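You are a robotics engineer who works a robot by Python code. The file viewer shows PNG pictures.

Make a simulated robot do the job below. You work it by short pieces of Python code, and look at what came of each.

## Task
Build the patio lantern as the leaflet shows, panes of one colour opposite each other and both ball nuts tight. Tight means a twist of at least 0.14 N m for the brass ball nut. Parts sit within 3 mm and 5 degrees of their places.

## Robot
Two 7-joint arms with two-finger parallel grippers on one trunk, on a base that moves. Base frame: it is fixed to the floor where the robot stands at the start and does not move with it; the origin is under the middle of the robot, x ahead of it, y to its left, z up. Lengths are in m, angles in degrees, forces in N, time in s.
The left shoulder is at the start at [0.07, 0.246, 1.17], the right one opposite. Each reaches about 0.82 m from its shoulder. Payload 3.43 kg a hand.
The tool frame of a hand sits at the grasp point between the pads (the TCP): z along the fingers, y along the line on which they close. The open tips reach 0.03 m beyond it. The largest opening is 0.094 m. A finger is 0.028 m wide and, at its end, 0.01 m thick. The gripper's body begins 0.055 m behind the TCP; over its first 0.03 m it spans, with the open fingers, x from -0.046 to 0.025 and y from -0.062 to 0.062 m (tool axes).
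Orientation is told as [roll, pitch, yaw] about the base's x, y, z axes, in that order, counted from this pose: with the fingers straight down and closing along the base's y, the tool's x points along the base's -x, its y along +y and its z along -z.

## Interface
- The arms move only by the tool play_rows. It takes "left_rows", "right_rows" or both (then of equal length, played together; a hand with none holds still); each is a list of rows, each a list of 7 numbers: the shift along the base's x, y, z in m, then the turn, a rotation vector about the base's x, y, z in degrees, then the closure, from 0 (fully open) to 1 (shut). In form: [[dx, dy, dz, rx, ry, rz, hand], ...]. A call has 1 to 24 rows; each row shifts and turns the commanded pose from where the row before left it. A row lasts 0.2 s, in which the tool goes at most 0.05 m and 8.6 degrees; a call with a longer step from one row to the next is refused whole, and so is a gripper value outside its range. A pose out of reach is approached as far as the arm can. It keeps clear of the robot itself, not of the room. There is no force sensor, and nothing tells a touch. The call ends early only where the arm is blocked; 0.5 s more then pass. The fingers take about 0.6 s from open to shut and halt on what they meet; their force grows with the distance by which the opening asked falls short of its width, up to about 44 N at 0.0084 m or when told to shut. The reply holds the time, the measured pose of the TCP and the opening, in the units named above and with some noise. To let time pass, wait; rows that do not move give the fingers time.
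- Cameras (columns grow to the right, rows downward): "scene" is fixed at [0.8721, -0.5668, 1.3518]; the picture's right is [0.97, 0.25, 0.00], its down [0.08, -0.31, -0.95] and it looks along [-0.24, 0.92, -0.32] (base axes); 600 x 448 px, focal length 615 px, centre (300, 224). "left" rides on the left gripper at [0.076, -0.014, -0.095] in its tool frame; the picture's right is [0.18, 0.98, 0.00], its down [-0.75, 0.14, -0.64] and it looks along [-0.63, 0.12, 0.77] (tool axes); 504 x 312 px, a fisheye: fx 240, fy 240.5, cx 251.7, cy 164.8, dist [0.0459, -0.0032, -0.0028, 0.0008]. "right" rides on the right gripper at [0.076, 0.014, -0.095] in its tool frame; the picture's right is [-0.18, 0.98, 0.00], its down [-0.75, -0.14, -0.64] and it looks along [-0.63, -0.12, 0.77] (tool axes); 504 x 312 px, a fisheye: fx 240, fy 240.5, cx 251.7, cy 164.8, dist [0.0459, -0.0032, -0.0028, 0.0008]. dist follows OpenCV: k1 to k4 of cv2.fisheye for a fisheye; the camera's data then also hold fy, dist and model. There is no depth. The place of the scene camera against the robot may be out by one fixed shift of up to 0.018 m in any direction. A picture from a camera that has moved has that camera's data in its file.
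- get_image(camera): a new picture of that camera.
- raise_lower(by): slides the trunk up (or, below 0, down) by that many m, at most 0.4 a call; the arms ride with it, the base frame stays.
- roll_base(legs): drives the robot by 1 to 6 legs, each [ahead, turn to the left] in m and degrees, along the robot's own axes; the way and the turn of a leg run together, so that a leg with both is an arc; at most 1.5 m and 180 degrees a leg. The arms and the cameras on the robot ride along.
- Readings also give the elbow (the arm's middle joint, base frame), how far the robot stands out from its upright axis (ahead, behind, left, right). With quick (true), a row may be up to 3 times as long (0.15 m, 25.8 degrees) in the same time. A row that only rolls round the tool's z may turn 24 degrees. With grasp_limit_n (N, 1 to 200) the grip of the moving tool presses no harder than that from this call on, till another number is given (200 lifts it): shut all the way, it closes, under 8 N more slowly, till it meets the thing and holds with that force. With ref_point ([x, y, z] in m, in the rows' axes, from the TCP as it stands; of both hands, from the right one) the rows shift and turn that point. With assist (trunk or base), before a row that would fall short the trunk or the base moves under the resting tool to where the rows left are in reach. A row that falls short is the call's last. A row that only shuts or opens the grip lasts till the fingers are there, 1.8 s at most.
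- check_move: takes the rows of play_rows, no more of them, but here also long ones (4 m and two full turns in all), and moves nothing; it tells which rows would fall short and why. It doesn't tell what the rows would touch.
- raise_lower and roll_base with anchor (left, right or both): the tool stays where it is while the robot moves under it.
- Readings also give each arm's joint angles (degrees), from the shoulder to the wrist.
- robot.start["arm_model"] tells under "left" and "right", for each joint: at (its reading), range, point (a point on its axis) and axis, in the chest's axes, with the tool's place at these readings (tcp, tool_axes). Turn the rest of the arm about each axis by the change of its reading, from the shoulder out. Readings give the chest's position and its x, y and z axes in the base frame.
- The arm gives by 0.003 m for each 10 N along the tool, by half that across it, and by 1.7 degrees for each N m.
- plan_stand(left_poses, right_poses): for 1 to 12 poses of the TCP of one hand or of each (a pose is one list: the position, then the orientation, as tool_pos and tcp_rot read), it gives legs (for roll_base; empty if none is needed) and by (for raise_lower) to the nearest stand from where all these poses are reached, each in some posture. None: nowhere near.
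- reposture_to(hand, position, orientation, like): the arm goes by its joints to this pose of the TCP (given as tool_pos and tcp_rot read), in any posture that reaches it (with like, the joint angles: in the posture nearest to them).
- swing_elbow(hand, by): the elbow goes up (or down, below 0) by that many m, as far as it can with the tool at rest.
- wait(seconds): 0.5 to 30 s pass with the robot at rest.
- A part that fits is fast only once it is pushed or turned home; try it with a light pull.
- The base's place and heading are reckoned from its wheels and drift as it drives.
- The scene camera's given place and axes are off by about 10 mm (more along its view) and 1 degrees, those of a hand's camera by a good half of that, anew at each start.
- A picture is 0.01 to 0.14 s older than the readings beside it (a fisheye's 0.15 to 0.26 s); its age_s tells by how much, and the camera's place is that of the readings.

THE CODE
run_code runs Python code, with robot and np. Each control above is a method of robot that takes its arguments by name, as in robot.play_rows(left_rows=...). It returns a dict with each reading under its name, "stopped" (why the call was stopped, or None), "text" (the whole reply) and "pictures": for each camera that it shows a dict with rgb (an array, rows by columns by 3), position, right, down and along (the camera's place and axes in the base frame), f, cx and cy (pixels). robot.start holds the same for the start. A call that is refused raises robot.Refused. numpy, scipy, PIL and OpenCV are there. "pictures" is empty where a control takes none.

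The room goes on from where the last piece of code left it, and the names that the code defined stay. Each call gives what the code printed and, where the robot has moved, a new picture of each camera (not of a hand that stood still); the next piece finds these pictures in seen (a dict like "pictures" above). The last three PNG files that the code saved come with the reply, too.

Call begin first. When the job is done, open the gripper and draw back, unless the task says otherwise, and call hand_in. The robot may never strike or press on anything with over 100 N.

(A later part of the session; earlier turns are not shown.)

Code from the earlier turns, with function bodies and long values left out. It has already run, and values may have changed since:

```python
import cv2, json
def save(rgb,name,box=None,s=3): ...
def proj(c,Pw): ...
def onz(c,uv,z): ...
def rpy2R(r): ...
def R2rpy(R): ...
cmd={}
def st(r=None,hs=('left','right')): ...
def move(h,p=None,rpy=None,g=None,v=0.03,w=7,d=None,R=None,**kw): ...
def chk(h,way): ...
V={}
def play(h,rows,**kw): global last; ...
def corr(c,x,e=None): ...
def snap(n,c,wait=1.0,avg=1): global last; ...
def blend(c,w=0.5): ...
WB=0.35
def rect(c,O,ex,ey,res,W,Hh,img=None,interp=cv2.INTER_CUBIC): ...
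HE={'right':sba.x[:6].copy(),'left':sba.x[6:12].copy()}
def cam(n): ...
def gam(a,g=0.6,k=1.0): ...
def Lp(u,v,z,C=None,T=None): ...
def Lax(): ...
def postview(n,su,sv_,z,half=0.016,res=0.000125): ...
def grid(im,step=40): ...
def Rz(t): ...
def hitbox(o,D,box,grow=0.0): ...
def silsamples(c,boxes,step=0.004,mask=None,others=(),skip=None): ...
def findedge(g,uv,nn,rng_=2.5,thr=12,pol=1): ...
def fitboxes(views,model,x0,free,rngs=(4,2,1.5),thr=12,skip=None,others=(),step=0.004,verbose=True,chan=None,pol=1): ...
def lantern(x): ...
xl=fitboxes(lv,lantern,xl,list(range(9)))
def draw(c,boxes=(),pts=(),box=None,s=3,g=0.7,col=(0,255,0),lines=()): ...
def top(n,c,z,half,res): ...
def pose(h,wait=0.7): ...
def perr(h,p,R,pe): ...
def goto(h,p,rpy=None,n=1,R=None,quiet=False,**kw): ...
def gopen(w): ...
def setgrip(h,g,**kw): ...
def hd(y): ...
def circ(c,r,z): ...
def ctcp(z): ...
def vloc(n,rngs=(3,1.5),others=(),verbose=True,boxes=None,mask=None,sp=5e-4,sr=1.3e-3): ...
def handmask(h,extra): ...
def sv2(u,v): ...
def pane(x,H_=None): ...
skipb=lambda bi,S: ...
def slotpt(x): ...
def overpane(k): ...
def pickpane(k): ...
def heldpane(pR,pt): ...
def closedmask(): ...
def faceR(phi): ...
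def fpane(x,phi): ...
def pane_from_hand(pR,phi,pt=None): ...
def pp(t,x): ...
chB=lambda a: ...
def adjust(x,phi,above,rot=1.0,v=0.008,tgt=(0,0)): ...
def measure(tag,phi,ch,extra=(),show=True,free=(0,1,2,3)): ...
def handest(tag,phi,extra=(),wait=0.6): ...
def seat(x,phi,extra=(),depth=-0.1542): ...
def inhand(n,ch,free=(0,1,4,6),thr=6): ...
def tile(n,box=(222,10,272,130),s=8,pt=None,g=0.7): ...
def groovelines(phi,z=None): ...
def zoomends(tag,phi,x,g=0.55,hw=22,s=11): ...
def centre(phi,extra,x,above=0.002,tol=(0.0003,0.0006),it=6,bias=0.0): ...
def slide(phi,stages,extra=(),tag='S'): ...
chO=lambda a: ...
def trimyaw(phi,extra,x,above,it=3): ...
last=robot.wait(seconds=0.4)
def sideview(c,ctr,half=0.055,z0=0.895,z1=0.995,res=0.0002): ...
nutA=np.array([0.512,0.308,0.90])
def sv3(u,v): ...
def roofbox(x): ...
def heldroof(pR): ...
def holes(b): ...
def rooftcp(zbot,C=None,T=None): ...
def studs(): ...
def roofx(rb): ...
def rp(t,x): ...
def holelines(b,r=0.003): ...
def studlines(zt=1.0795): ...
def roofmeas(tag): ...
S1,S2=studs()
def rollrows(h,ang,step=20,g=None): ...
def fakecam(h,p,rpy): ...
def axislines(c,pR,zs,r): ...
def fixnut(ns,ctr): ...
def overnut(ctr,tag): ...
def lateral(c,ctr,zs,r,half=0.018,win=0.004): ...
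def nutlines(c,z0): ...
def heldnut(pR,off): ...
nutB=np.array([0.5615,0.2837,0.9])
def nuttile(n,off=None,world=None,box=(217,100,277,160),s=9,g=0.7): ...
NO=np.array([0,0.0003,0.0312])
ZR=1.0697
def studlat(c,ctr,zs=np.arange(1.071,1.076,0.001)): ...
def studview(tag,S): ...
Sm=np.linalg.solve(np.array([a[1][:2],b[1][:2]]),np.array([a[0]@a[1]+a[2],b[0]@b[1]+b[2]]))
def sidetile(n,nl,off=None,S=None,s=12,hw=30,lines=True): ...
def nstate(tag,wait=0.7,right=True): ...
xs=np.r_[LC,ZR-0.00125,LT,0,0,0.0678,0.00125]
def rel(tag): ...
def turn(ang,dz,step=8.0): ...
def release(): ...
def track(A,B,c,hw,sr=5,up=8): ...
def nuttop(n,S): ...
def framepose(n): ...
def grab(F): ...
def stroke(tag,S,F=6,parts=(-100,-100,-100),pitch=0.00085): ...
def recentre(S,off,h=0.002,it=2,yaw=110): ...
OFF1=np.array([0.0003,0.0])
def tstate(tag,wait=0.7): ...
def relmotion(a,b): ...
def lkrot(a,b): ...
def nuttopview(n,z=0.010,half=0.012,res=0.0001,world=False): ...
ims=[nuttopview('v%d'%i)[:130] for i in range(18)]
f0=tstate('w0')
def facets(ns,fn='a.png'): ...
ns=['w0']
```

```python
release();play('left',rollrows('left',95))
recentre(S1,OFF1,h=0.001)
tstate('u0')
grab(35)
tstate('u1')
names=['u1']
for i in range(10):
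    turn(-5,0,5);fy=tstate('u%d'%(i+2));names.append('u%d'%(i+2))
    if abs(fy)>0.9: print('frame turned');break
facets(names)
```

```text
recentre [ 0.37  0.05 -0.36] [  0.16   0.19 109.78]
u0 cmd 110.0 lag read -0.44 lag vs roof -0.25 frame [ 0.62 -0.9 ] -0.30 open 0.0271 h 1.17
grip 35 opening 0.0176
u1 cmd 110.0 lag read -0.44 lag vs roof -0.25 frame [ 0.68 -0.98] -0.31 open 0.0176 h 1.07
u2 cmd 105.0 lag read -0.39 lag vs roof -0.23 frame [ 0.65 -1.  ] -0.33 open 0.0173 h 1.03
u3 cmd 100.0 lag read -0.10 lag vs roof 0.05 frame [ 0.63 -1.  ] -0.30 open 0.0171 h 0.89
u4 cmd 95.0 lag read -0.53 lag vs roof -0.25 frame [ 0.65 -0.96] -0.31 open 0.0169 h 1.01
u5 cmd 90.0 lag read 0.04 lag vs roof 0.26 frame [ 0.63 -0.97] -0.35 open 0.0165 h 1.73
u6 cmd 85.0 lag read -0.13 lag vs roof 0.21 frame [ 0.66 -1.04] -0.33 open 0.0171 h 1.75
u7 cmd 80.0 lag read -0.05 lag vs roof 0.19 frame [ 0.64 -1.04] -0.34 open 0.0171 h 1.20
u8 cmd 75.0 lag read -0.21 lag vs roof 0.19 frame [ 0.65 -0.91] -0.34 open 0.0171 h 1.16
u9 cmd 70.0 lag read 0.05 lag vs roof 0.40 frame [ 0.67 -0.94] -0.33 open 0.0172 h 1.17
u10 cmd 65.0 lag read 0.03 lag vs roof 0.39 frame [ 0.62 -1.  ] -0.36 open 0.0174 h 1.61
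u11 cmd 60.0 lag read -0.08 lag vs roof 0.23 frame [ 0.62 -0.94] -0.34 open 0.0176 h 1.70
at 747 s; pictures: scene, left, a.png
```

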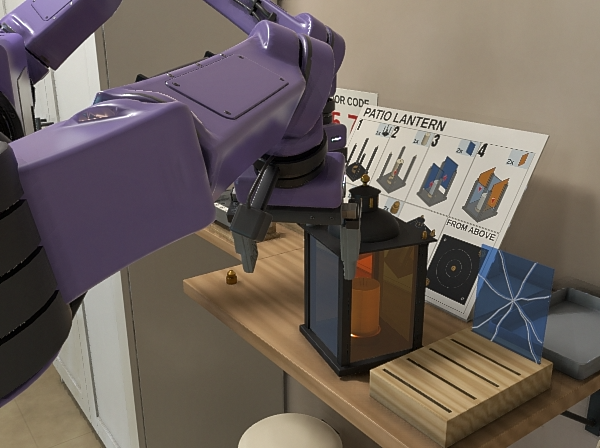

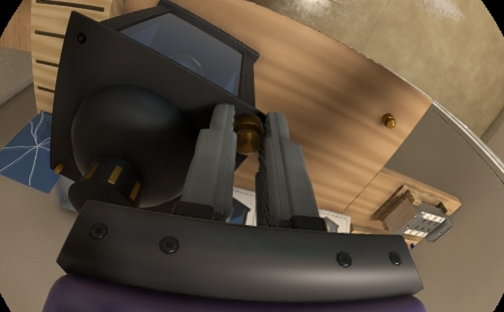

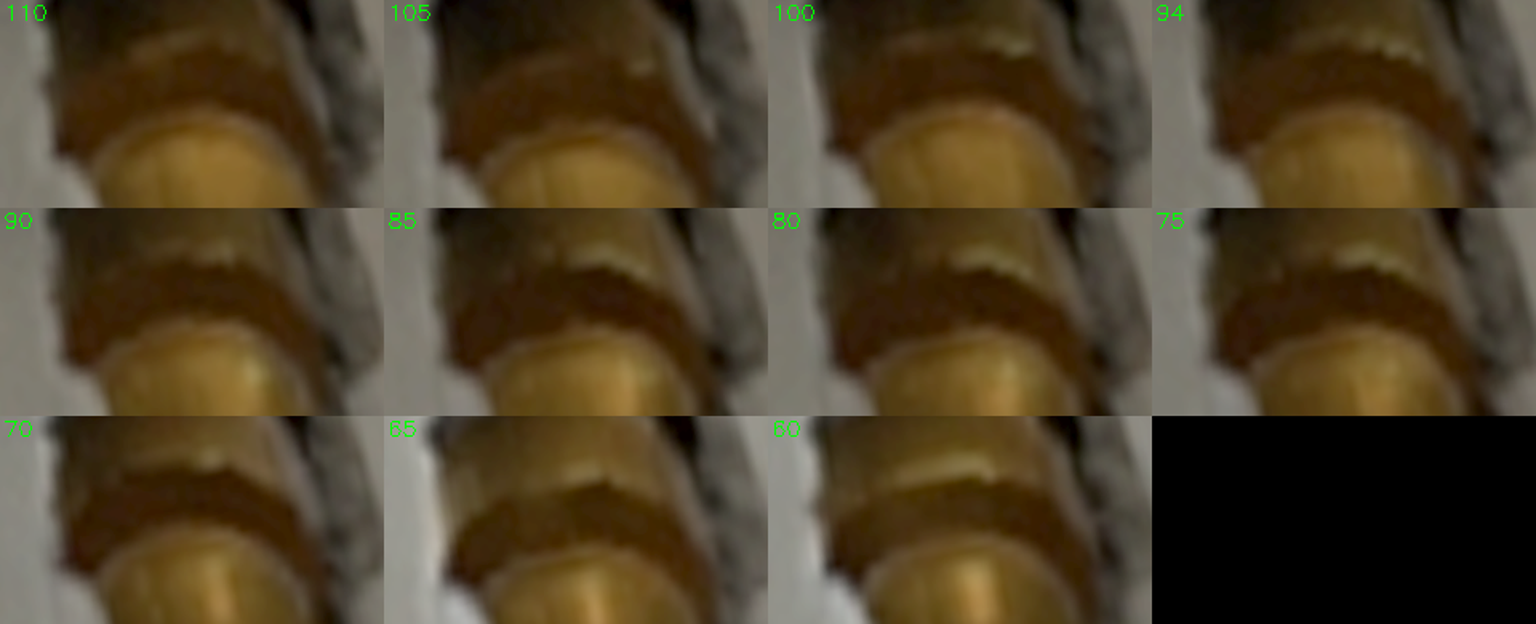

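```python
tstate('w0');tstate('w1')
release()
tstate('w2');tstate('w3')
print(nuttop('w3r',S1))
save(np.hstack([sidetile('w0r','w0',lines=False),sidetile('w3r','w3',lines=False)]),'a.png',None,1)
```

```text
w0 cmd 60.0 lag read -0.16 lag vs roof 0.12 frame [ 0.63 -0.95] -0.37 open 0.0176 h 2.07
w1 cmd 60.0 lag read -0.17 lag vs roof 0.11 frame [ 0.64 -0.88] -0.37 open 0.0176 h 2.08
w2 cmd 60.0 lag read -0.17 lag vs roof 0.11 frame [ 0.61 -1.  ] -0.28 open 0.0267 h 1.90
w3 cmd 60.0 lag read -0.17 lag vs roof 0.12 frame [ 0.66 -1.  ] -0.31 open 0.0267 h 1.90
22.95000000001668
at 750 s; pictures: scene, left, a.png
```

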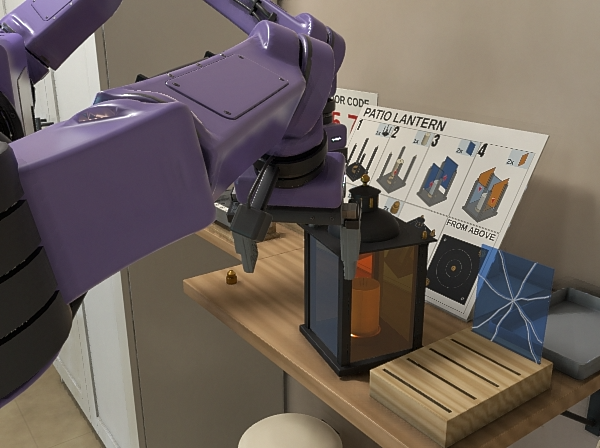

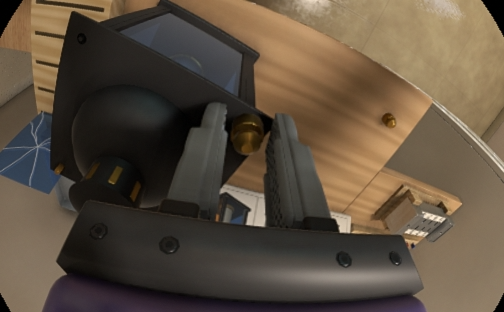

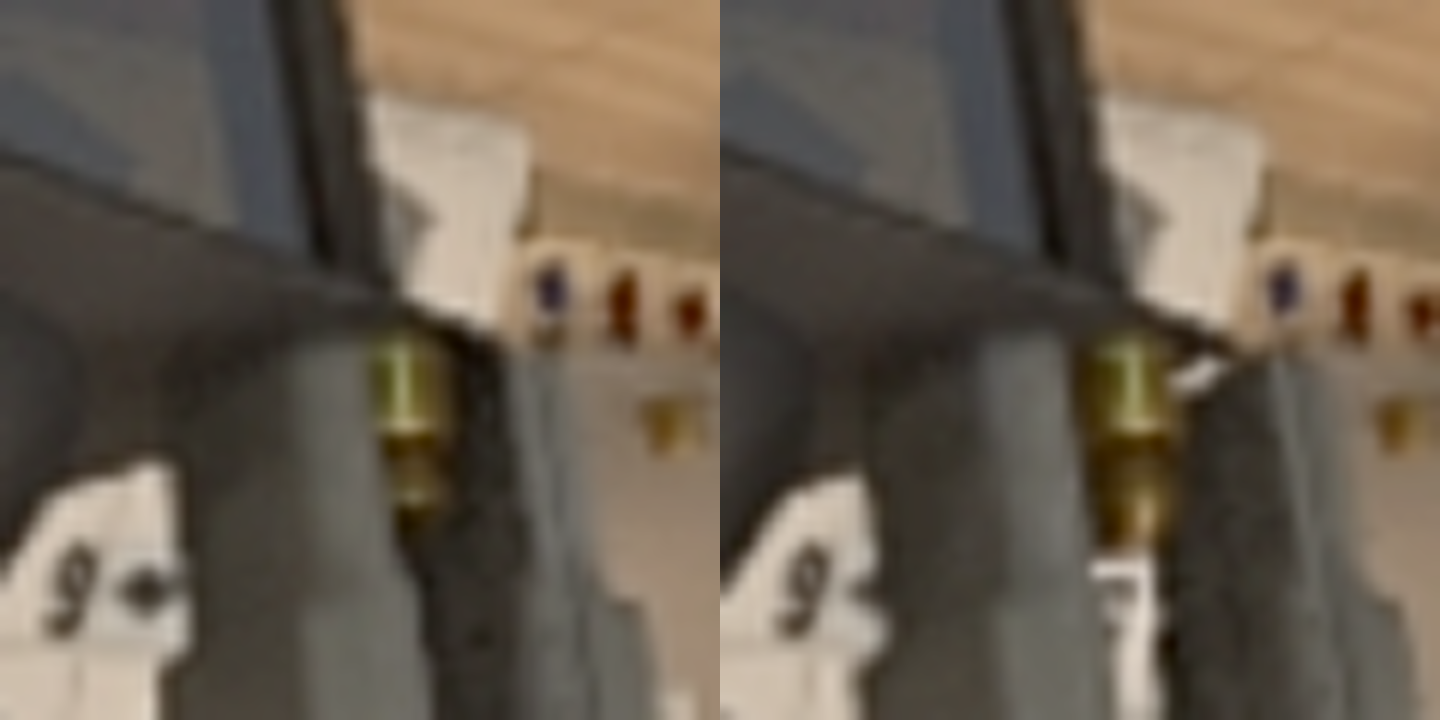

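```python
play('left',rollrows('left',50))
recentre(S1,OFF1,h=0.0015)
tstate('c0')
for i in range(10):
    turn(-5,0,5);fy=tstate('c%d'%(i+1))
```

```text
recentre [ 0.38 -0.23  0.61] [ -0.     0.   109.97]
  recentre [ 0.37 -0.26  0.66] [ -0.01   0.01 109.87]
c0 cmd 110.0 lag read -0.26 lag vs roof -0.04 frame [ 0.63 -1.11] -0.32 open 0.0267 h 1.78
c1 cmd 105.0 lag read -0.10 lag vs roof 0.14 frame [ 0.66 -1.01] -0.32 open 0.0267 h 0.80
c2 cmd 100.0 lag read 0.01 lag vs roof 0.22 frame [ 0.61 -0.93] -0.32 open 0.0267 h 2.71
c3 cmd 95.0 lag read -0.13 lag vs roof 0.16 frame [ 0.61 -1.09] -0.30 open 0.0267 h 2.05
c4 cmd 90.0 lag read 0.06 lag vs roof 0.38 frame [ 0.64 -0.94] -0.31 open 0.0267 h 2.56
c5 cmd 85.0 lag read -0.30 lag vs roof -0.00 frame [ 0.68 -0.97] -0.33 open 0.0267 h 3.29
c6 cmd 80.0 lag read 0.00 lag vs roof 0.14 frame [ 0.66 -0.95] -0.29 open 0.0267 h 2.37
c7 cmd 75.0 lag read -0.38 lag vs roof -0.10 frame [ 0.66 -0.97] -0.32 open 0.0267 h 2.23
c8 cmd 70.0 lag read -0.34 lag vs roof -0.09 frame [ 0.61 -1.06] -0.28 open 0.0267 h 1.85
c9 cmd 65.0 lag read -0.23 lag vs roof -0.04 frame [ 0.65 -0.93] -0.30 open 0.0267 h 2.94
c10 cmd 60.0 lag read -0.02 lag vs roof 0.23 frame [ 0.65 -0.91] -0.30 open 0.0267 h 3.12
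at 767 s; pictures: scene
```

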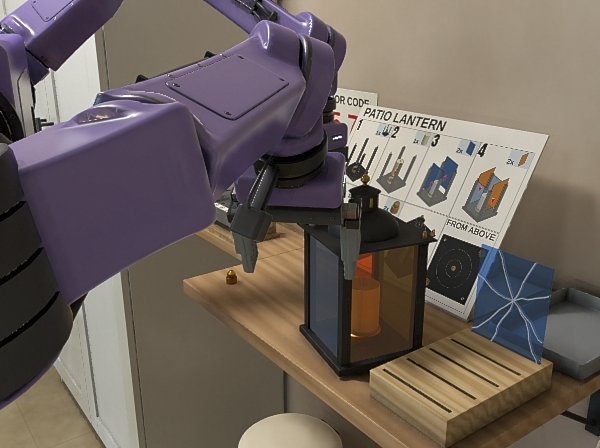

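```python
play('left',rollrows('left',50))
recentre(S1,OFF1,h=0.001,it=3)
tstate('v0')
grab(44)
tstate('v1')
names=['v1']
for i in range(15):
    turn(-5,-0.00004,5);fy=tstate('v%d'%(i+2));names.append('v%d'%(i+2))
    if abs(fy+0.31)>0.6: print('frame turned');break
facets(names)
```

```text
recentre [-0.8   0.62 -1.68] [ -0.02  -0.06 110.27]
  recentre [0.25 0.02 0.71] [  0.01   0.01 109.59]
  recentre [-0.02  0.13 -0.24] [  0.04  -0.05 110.13]
v0 cmd 110.0 lag read -0.17 lag vs roof 0.14 frame [ 0.64 -1.04] -0.31 open 0.0267 h 1.18
grip 44 opening 0.0174
v1 cmd 110.0 lag read -0.14 lag vs roof 0.13 frame [ 0.69 -1.01] -0.28 open 0.0174 h 0.83
v2 cmd 105.0 lag read 0.35 lag vs roof 0.87 frame [ 0.65 -0.95] -0.34 open 0.0173 h 0.45
v3 cmd 100.0 lag read 0.30 lag vs roof 0.70 frame [ 0.64 -0.89] -0.34 open 0.0177 h 0.98
v4 cmd 95.0 lag read 0.17 lag vs roof 0.60 frame [ 0.6  -0.98] -0.35 open 0.0178 h 0.73
v5 cmd 90.0 lag read 0.25 lag vs roof 0.65 frame [ 0.68 -0.94] -0.34 open 0.0177 h 1.64
v6 cmd 85.0 lag read 0.21 lag vs roof 0.50 frame [ 0.65 -0.97] -0.35 open 0.0173 h 1.77
v7 cmd 80.0 lag read -0.10 lag vs roof 0.34 frame [ 0.62 -0.96] -0.37 open 0.0173 h 0.73
v8 cmd 75.0 lag read -0.08 lag vs roof 0.28 frame [ 0.67 -0.86] -0.37 open 0.0167 h 1.06
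v9 cmd 70.0 lag read 0.24 lag vs roof 0.74 frame [-0.05 -0.5 ] -0.23 open 0.0166 h 0.92
v10 cmd 65.0 lag read 0.28 lag vs roof 0.87 frame [ 0.04 -0.54] -0.23 open 0.0167 h 1.24
v11 cmd 60.0 lag read 0.11 lag vs roof 0.63 frame [ 0.05 -0.59] -0.20 open 0.0167 h 1.61
v12 cmd 55.0 lag read 0.30 lag vs roof 0.86 frame [ 0.02 -0.56] -0.22 open 0.0166 h 1.83
v13 cmd 50.0 lag read 0.17 lag vs roof 0.83 frame [ 0.08 -0.66] -0.21 open 0.0166 h 1.55
v14 cmd 45.0 lag read 0.47 lag vs roof 1.11 frame [ 0.05 -0.56] -0.24 open 0.0166 h 1.26
v15 cmd 40.0 lag read 0.12 lag vs roof 0.83 frame [ 0.06 -0.67] -0.22 open 0.0166 h 1.57
v16 cmd 35.0 lag read 0.30 lag vs roof 0.92 frame [-0.06  0.18] -0.22 open 0.0173 h 1.32
at 794 s; pictures: scene, left, a.png
```

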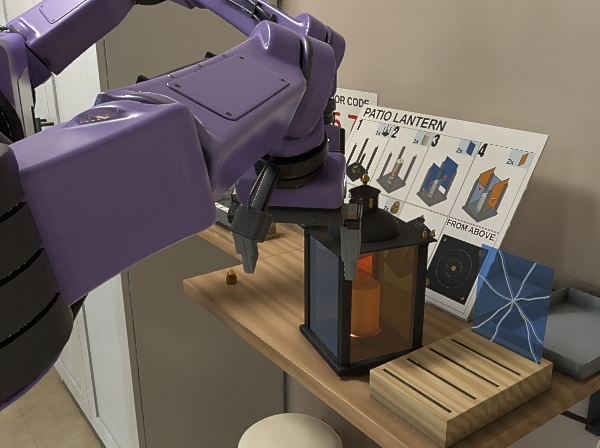

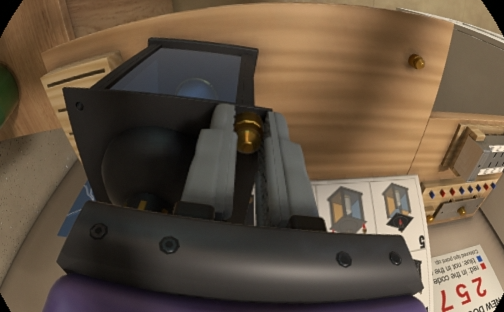

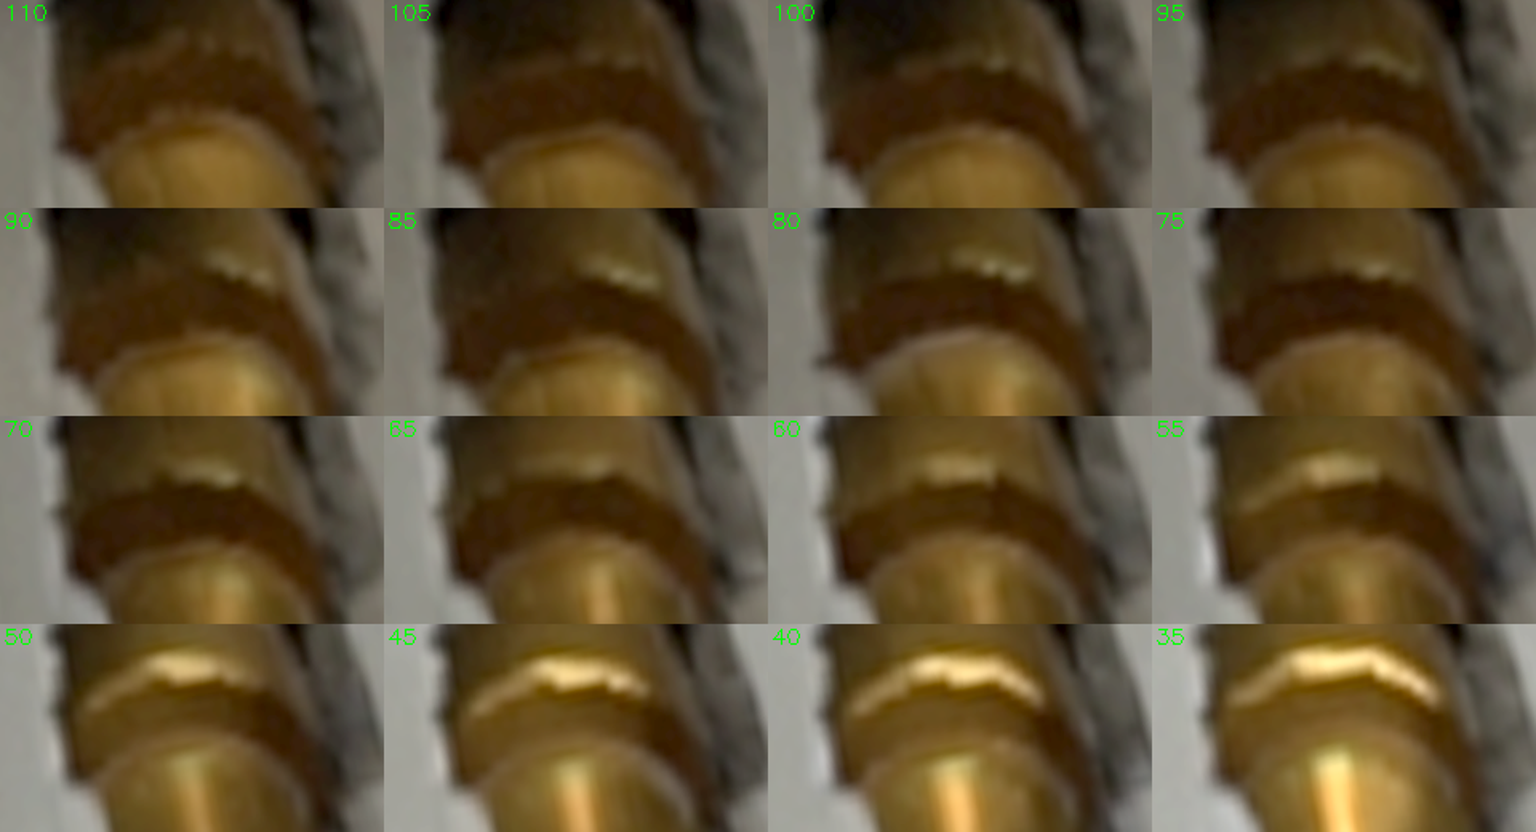

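```python
tstate('x0')
release()
tstate('x1')
move('left',d=[0,0,0.04],v=0.01)
snap('x2r','right',0.6,avg=3);print(nuttop('x2r',S1),framepose('x2r'))
c=cam('x2r');m=proj(c,np.r_[S1[:2],ZR+0.01]);x_,y_=int(m[0]-30),int(m[1]-30)
save(np.hstack([draw(c,box=(x_,y_,x_+60,y_+60),s=12),draw(c,lines=nutlines(np.r_[S1[:2],ZR],ZR),box=(x_,y_,x_+60,y_+60),s=12)]),'a.png',None,1)
st()
```

```text
x0 cmd 35.0 lag read 0.11 lag vs roof 0.69 frame [-0.09  0.17] -0.22 open 0.0173 h 1.36
x1 cmd 35.0 lag read 0.14 lag vs roof 0.62 frame [ 0.08 -0.  ] -0.21 open 0.0271 h 2.23
23.1500000000171 (array([-0.32,  1.79]), np.float64(-0.41))
left [0.6826, 0.1861, 1.142] [0.0, 0.1, 35.1] open 0.0271 J [132.7, 7.0, 57.9, 91.0, -20.8, -83.5, 87.7] elb [0.3879, 0.3217, 1.4229]
right [0.7213, -0.0184, 1.1159] [0.2, -25.2, 94.5] open 0.0937 J [130.9, 86.6, 59.4, 140.5, -53.9, -82.8, 17.4] elb [0.6878, -0.4311, 1.2538]
t 798.3 stopped None base [0.2952, -0.0549, 34.9] chest [0.2941, -0.0574, 1.2381]
at 798 s; pictures: scene, left, a.png
```

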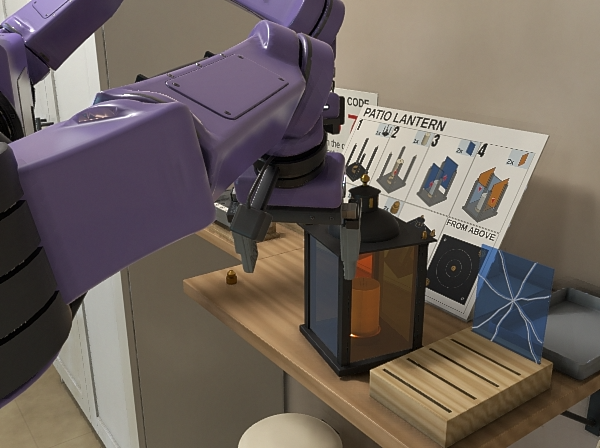

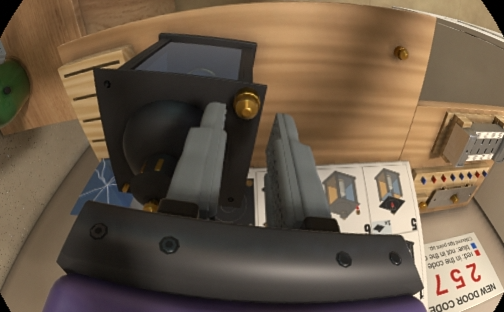

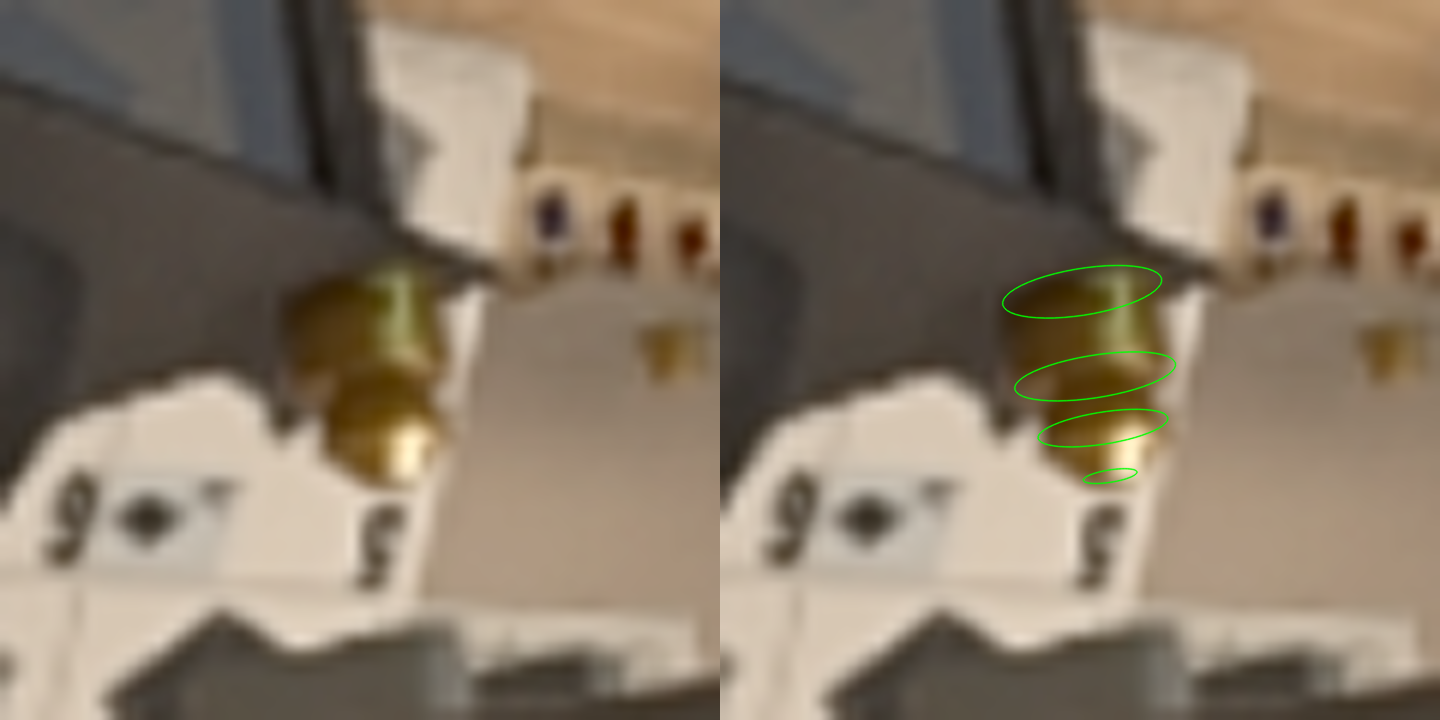

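```python
print(S1,S2,studs(),xl,xs,Sm,nutA,nutB)
save(V['x2r']['rgb'],'a.png',None,2.5)
```

```text
[0.6826 0.1851 1.0795] [0.8387 0.1627 1.0795] [[0.6826 0.1851 1.0795]
 [0.8387 0.1627 1.0795]] [0.7607 0.1739 0.6429 0.0472 0.0596 1.0664 0.0657 0.9128 0.9049] [0.7607 0.1739 1.0685 0.6429 0.     0.     0.0678 0.0013] [0.6833 0.185 ] [0.512 0.308 0.9  ] [0.5615 0.2837 0.9   ]
at 798 s; pictures: a.png
```

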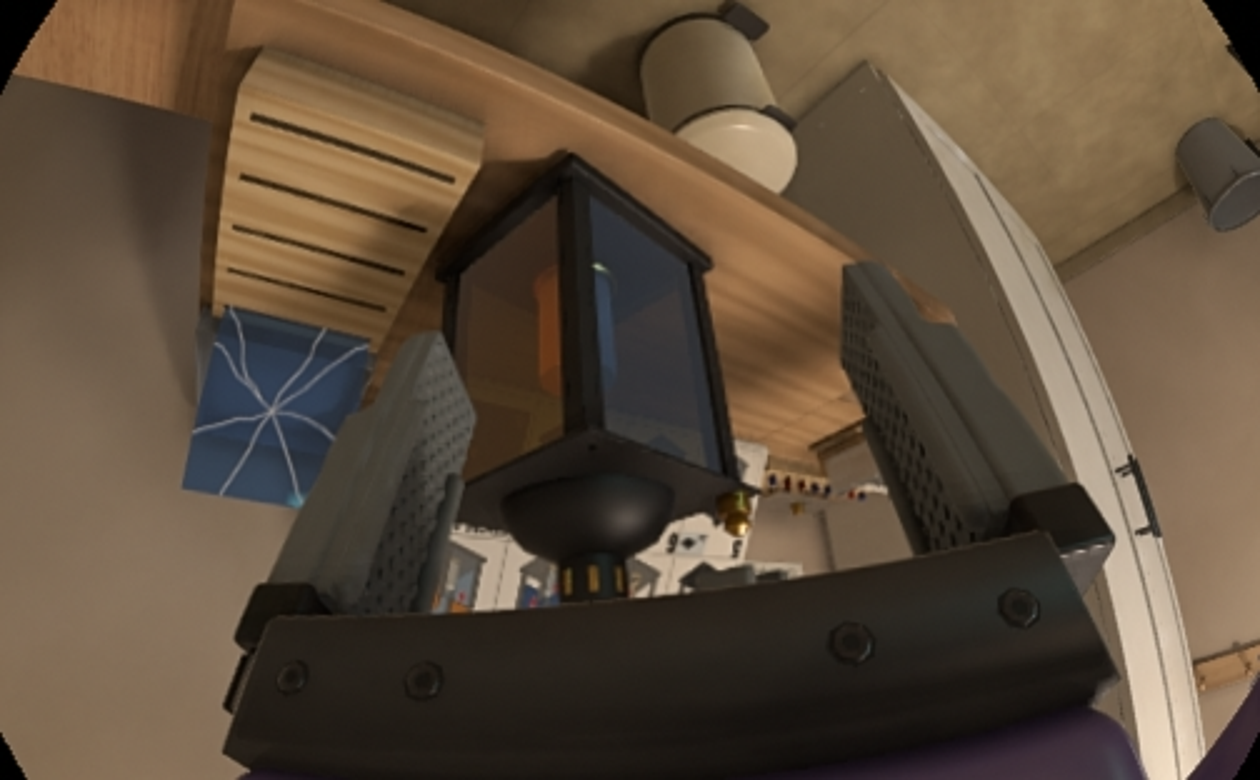

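```python
c=cam('x2r')
A=onz(c,(347,25),0.0);B=onz(c,(318,48),0.0);print(A,B)
nA=np.array([0.515,0.330,0])
d=(B-A)/np.linalg.norm(B-A);print('dist to side plane',np.cross(d,nA-A)[2],'along',d@(nA-A),'heading',np.degrees(np.arctan2(d[1],d[0])))
snap('q0','left',0.5,avg=2)
cl=cam('q0');print('nut2 from left view',onz(cl,(402,52),0.910))
save(cl['rgb'],'a.png',None,2.5)
# predicted view from new right pose
for p,rpy in [((0.775,-0.02,1.115),[0,-25,88]),((0.79,-0.01,1.115),[0,-25,85]),((0.80,-0.005,1.11),[0,-25,88])]:
    R=rpy2R(rpy);cp=np.array(p)+R@np.array([0.076,0.014,-0.095])
    cc=dict(c);cc['position']=cp;cc['right']=R@np.array([-0.18,0.98,0]);cc['down']=R@np.array([-0.75,-0.14,-0.64]);cc['along']=R@np.array([-0.63,-0.12,0.77])
    print(p,cp,proj(cc,np.array([S2,S2+[0,0,0.03],S1])),np.linalg.norm(S2-cp))
```

```text
[0.1385 0.6186 0.    ] [0.293  0.7825 0.    ]
dist to side plane -0.4719235689331461 along 0.0483101640288827 heading 46.69157008143385
nut2 from left view [0.5111 0.3292 0.91  ]
(0.775, -0.02, 1.115) [ 0.7572 -0.1285  1.169 ] [[230.1079 203.7453]
 [231.2395 226.3773]
 [347.4883 191.4661]] 0.31531159328269825
(0.79, -0.01, 1.115) [ 0.7666 -0.1174  1.169 ] [[246.7959 199.7897]
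 [248.5192 223.2318]
 [367.724  184.5093]] 0.30274655172991544
(0.8, -0.005, 1.11) [ 0.7822 -0.1135  1.164 ] [[246.4816 201.9543]
 [248.2485 226.147 ]
 [368.4413 188.3496]] 0.29426286162315946
at 799 s; pictures: scene, a.png
```

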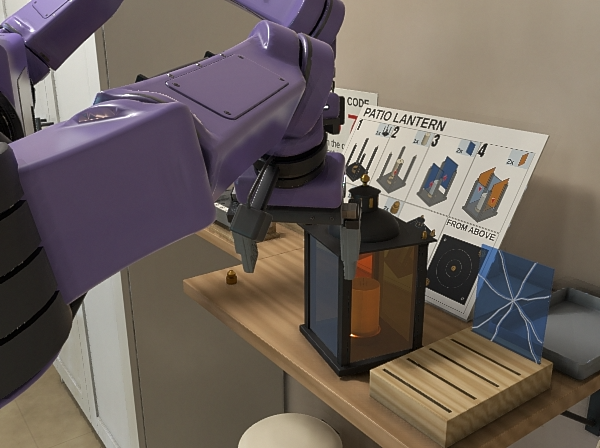

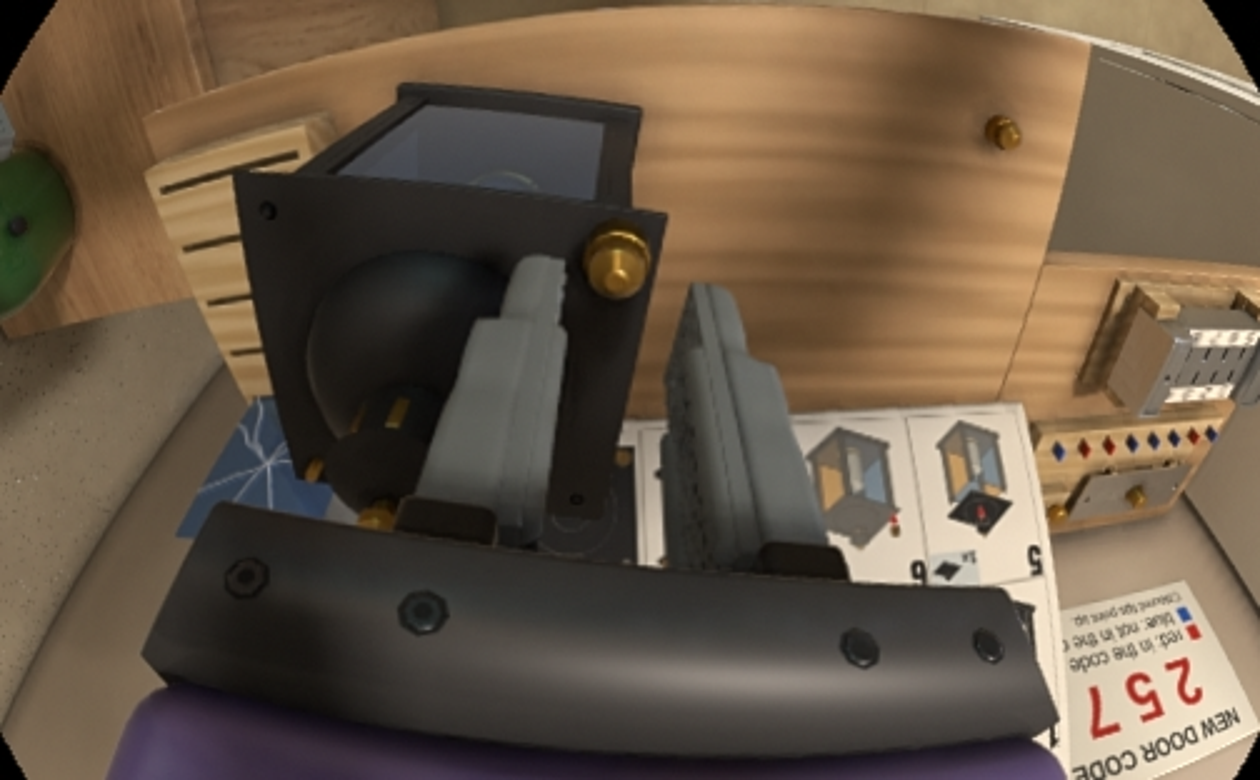

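```python
def cabd(h='left'):
    e=np.array(last[h+'_elbow']) if h+'_elbow' in last else None
    return (e[:2]-A[:2])@np.array([0.728,-0.686])
print([k for k in last.keys()])
move('left',[0.60,0.26,1.14],[0,0,20]);st(hs=['left'])
move('left',[0.5115,0.3295,1.10],[0,0,0],g=gopen(0.036));st(hs=['left'])
chk('right',[((0.79,-0.01,1.115),[0,-25,87])])
```

```text
['stopped', 'text', 't', 'left_tool_pos', 'left_tcp_rot', 'left_opening', 'left_joint angles', 'left_elbow', 'right_tool_pos', 'right_tcp_rot', 'right_opening', 'right_joint angles', 'right_elbow', 'trunk travel left (down, up)', 'robot x, y, heading', 'stands out', 'chest position', 'chest axes', 'pictures']
left [0.5995, 0.2609, 1.142] [0.1, -0.1, 19.9] open 0.0271 J [136.4, 29.0, 56.2, 110.5, -29.2, -85.5, 73.3] elb [0.3018, 0.3952, 1.4152]
t 800.8 stopped None base [0.2952, -0.0549, 34.9] chest [0.2939, -0.0582, 1.2372]
left [0.5106, 0.3304, 1.1003] [-0.3, -0.1, -0.3] open 0.0362 J [136.3, 53.9, 50.5, 126.1, -41.8, -90.4, 52.0] elb [0.2027, 0.4468, 1.3616]
t 802.3 stopped None base [0.2952, -0.0549, 34.9] chest [0.2943, -0.0584, 1.2373]
every row is in reach
at 802 s; pictures: scene, left
```

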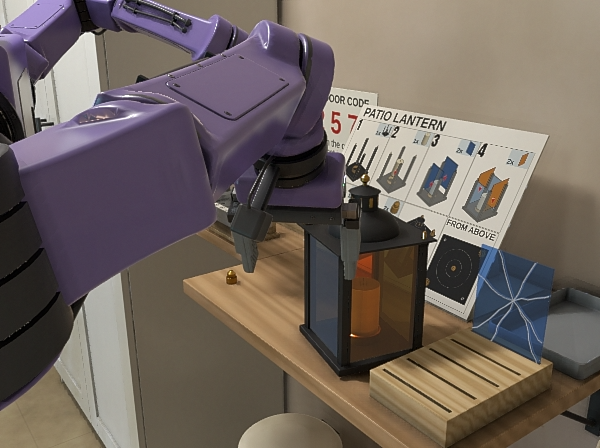

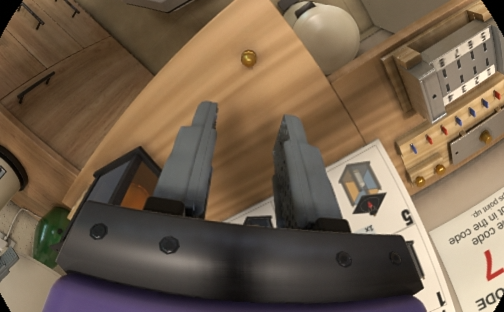

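```python
move('right',[0.79,-0.01,1.115],[0,-25,87])
ctr=np.array([0.5115,0.3295,0.9])
move('left',[ctr[0],ctr[1],1.04],[0,0,-20]);st(hs=['left']);print(cabd())
assert cabd()>0.13
goto('left',[ctr[0],ctr[1],0.975],[0,0,-45],v=0.025,n=0);snap('naa','left',avg=2);print(cabd())
play('left',rollrows('left',90));snap('nab','left',avg=2);st(hs=['left']);print(cabd())
ctr=fixnut(['naa','nab'],ctr)
save(np.hstack([np.vstack([draw(cam('na'+k),box=(222,80,272,130),s=10),draw(cam('na'+k),lines=nutlines(ctr,0.900),box=(222,80,272,130),s=10)]) for k in 'ab']),'a.png',None,1)
```

```text
left [0.5094, 0.3305, 1.0418] [-0.3, 0.2, -20.1] open 0.0362 J [125.4, 54.3, 51.4, 126.9, -53.6, -85.2, 33.4] elb [0.2173, 0.4582, 1.331]
t 805.1 stopped None base [0.2952, -0.0549, 34.9] chest [0.2936, -0.0577, 1.2371]
0.16739785246919411
0.1723146524691941
left [0.5115, 0.3305, 0.9767] [0.0, 0.0, 44.7] open 0.0362 J [122.7, 48.3, 42.0, 125.5, -64.8, -70.7, 96.1] elb [0.2474, 0.4569, 1.3304]
t 809.9 stopped None base [0.2952, -0.0549, 34.9] chest [0.2951, -0.0559, 1.2365]
0.19020245246919415
nut [0.5132 0.3313 0.9   ] res [np.float64(-0.0), np.float64(-0.0)] dia [np.float64(18.3), np.float64(18.1)]
at 810 s; pictures: scene, right, left, a.png
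```

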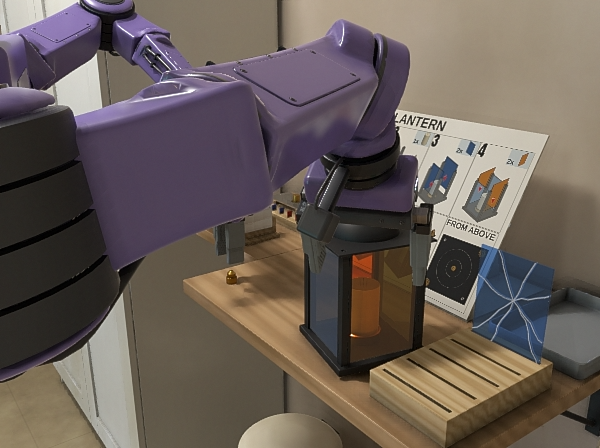

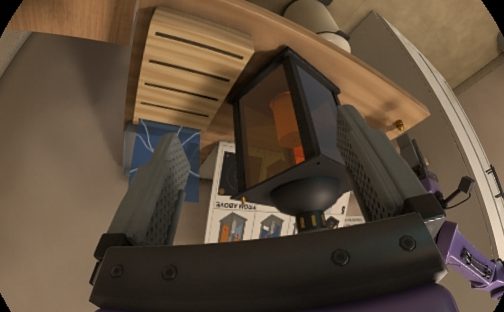

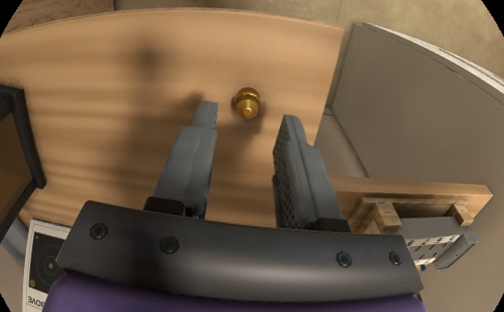

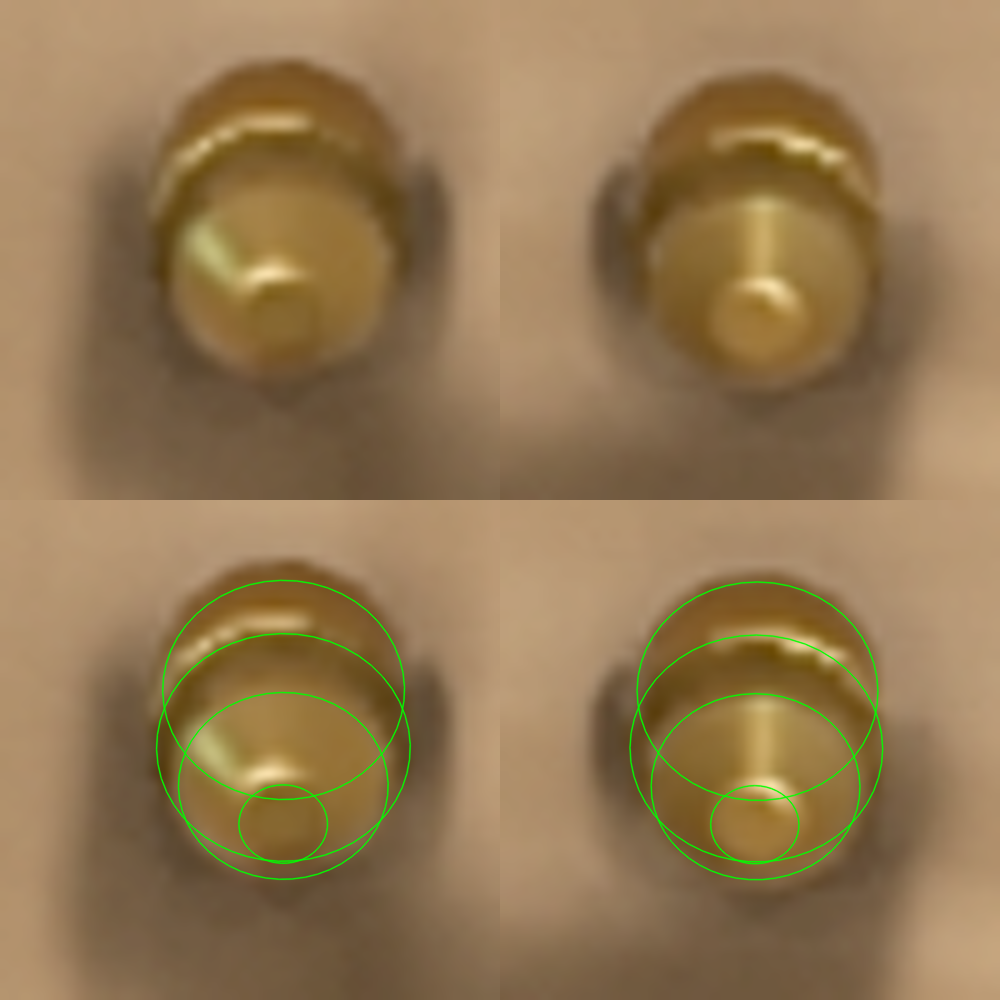

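```python
move('left',[ctr[0],ctr[1],0.95],[0,0,45],v=0.015)
goto('left',[ctr[0],ctr[1],0.9345],[0,0,45],v=0.008,n=1)
snap('nac','left',0.8,avg=2);pR=blend(V['nac'],WB)['tcpb'];print(pR[0],R2rpy(pR[1]),'nut bottom by NO',pR[0]+pR[1]@NO)
print([k for k in V if k.startswith('nb') or k.startswith('n')][:40])
save(np.hstack([nuttile('nac',world=ctr),nuttile('nac',off=NO)]),'a.png',None,1)
```

```text
err [-0.38 -0.57  2.12] [ 0.09 -0.02 -0.21]
[0.5128 0.3318 0.9336] [-0.4129  0.1787 45.2264] nut bottom by NO [0.5127 0.3317 0.9024]
['n1', 'n3', 'n4', 'naa', 'nab', 'nac']
at 814 s; pictures: scene, left, a.png
```

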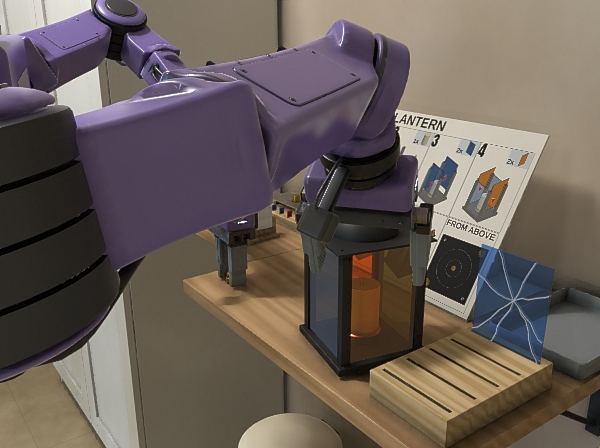

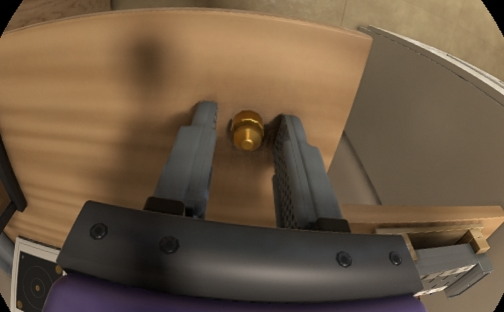

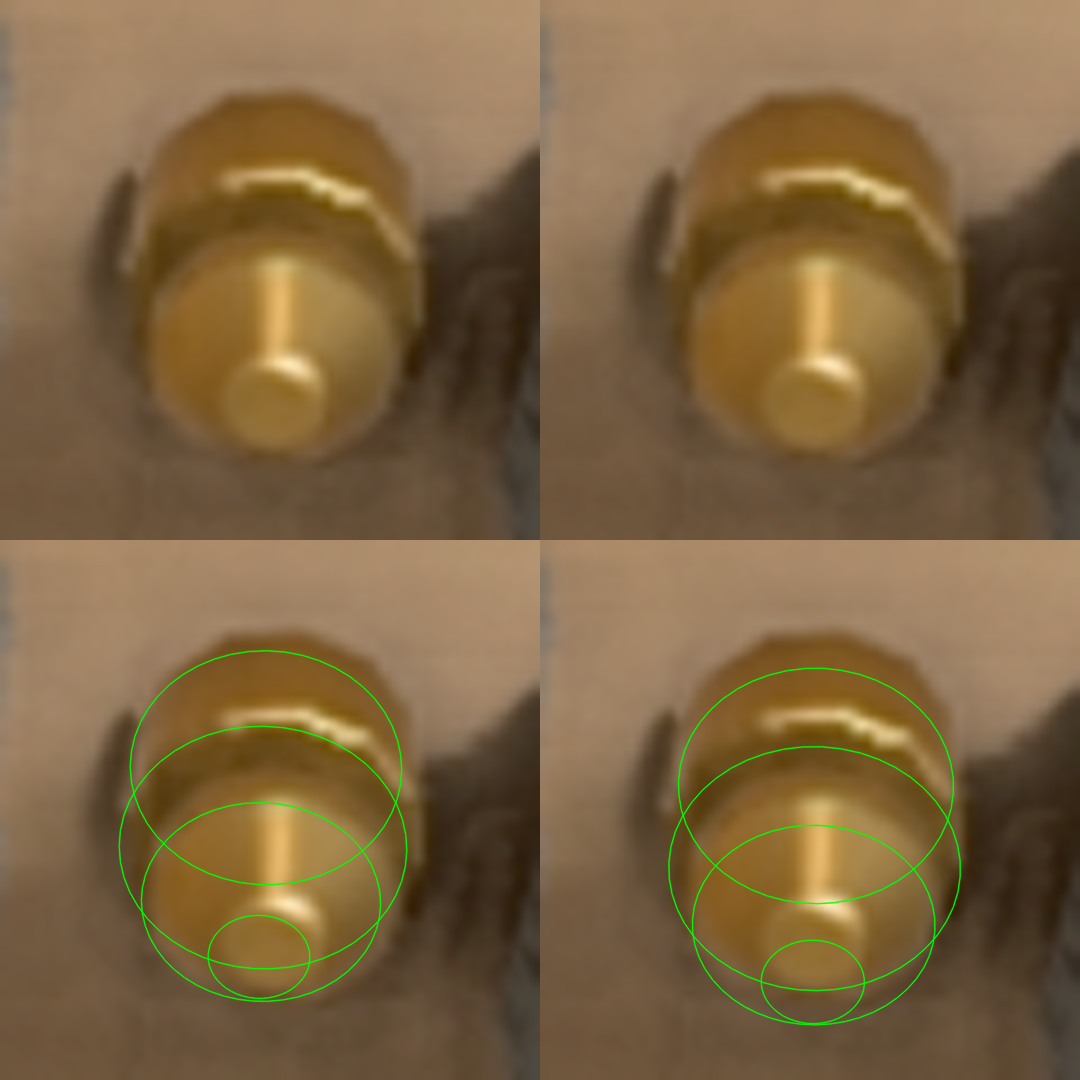

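```python
def latoff(n):
    c=cam(n);pR=blend(V[n],WB)['tcpb'];nb=pR[0]+pR[1]@NO
    o=lateral(c,ctr,np.arange(0.903,0.911,0.001),0.0089)
    print(n,'tcp',pR[0],R2rpy(pR[1]),'ex',o[0][:2],'lat %.2f dia %.1f'%(o[1]*1e3,o[2]*1e3));return o
latoff('nac')
play('left',rollrows('left',-90));snap('nad','left',0.8,avg=2);latoff('nad')
c2=fixnut(['nac','nad'],ctr)
save(np.hstack([nuttile('nac',world=c2),nuttile('nad',world=c2),nuttile('nad',off=NO)]),'a.png',None,1)
```

```text
nac tcp [0.5128 0.3318 0.9336] [-0.4129  0.1787 45.2264] ex [ 0.8042 -0.5944] lat -1.50 dia 19.6
nad tcp [0.5125 0.333  0.9341] [ -0.41     0.1151 -44.7899] ex [-0.5976 -0.8018] lat 1.63 dia 20.3
nut [0.5116 0.3318 0.9   ] res [np.float64(-0.0), np.float64(-0.0)] dia [np.float64(19.0), np.float64(17.7)]
at 816 s; pictures: scene, left, a.png
```

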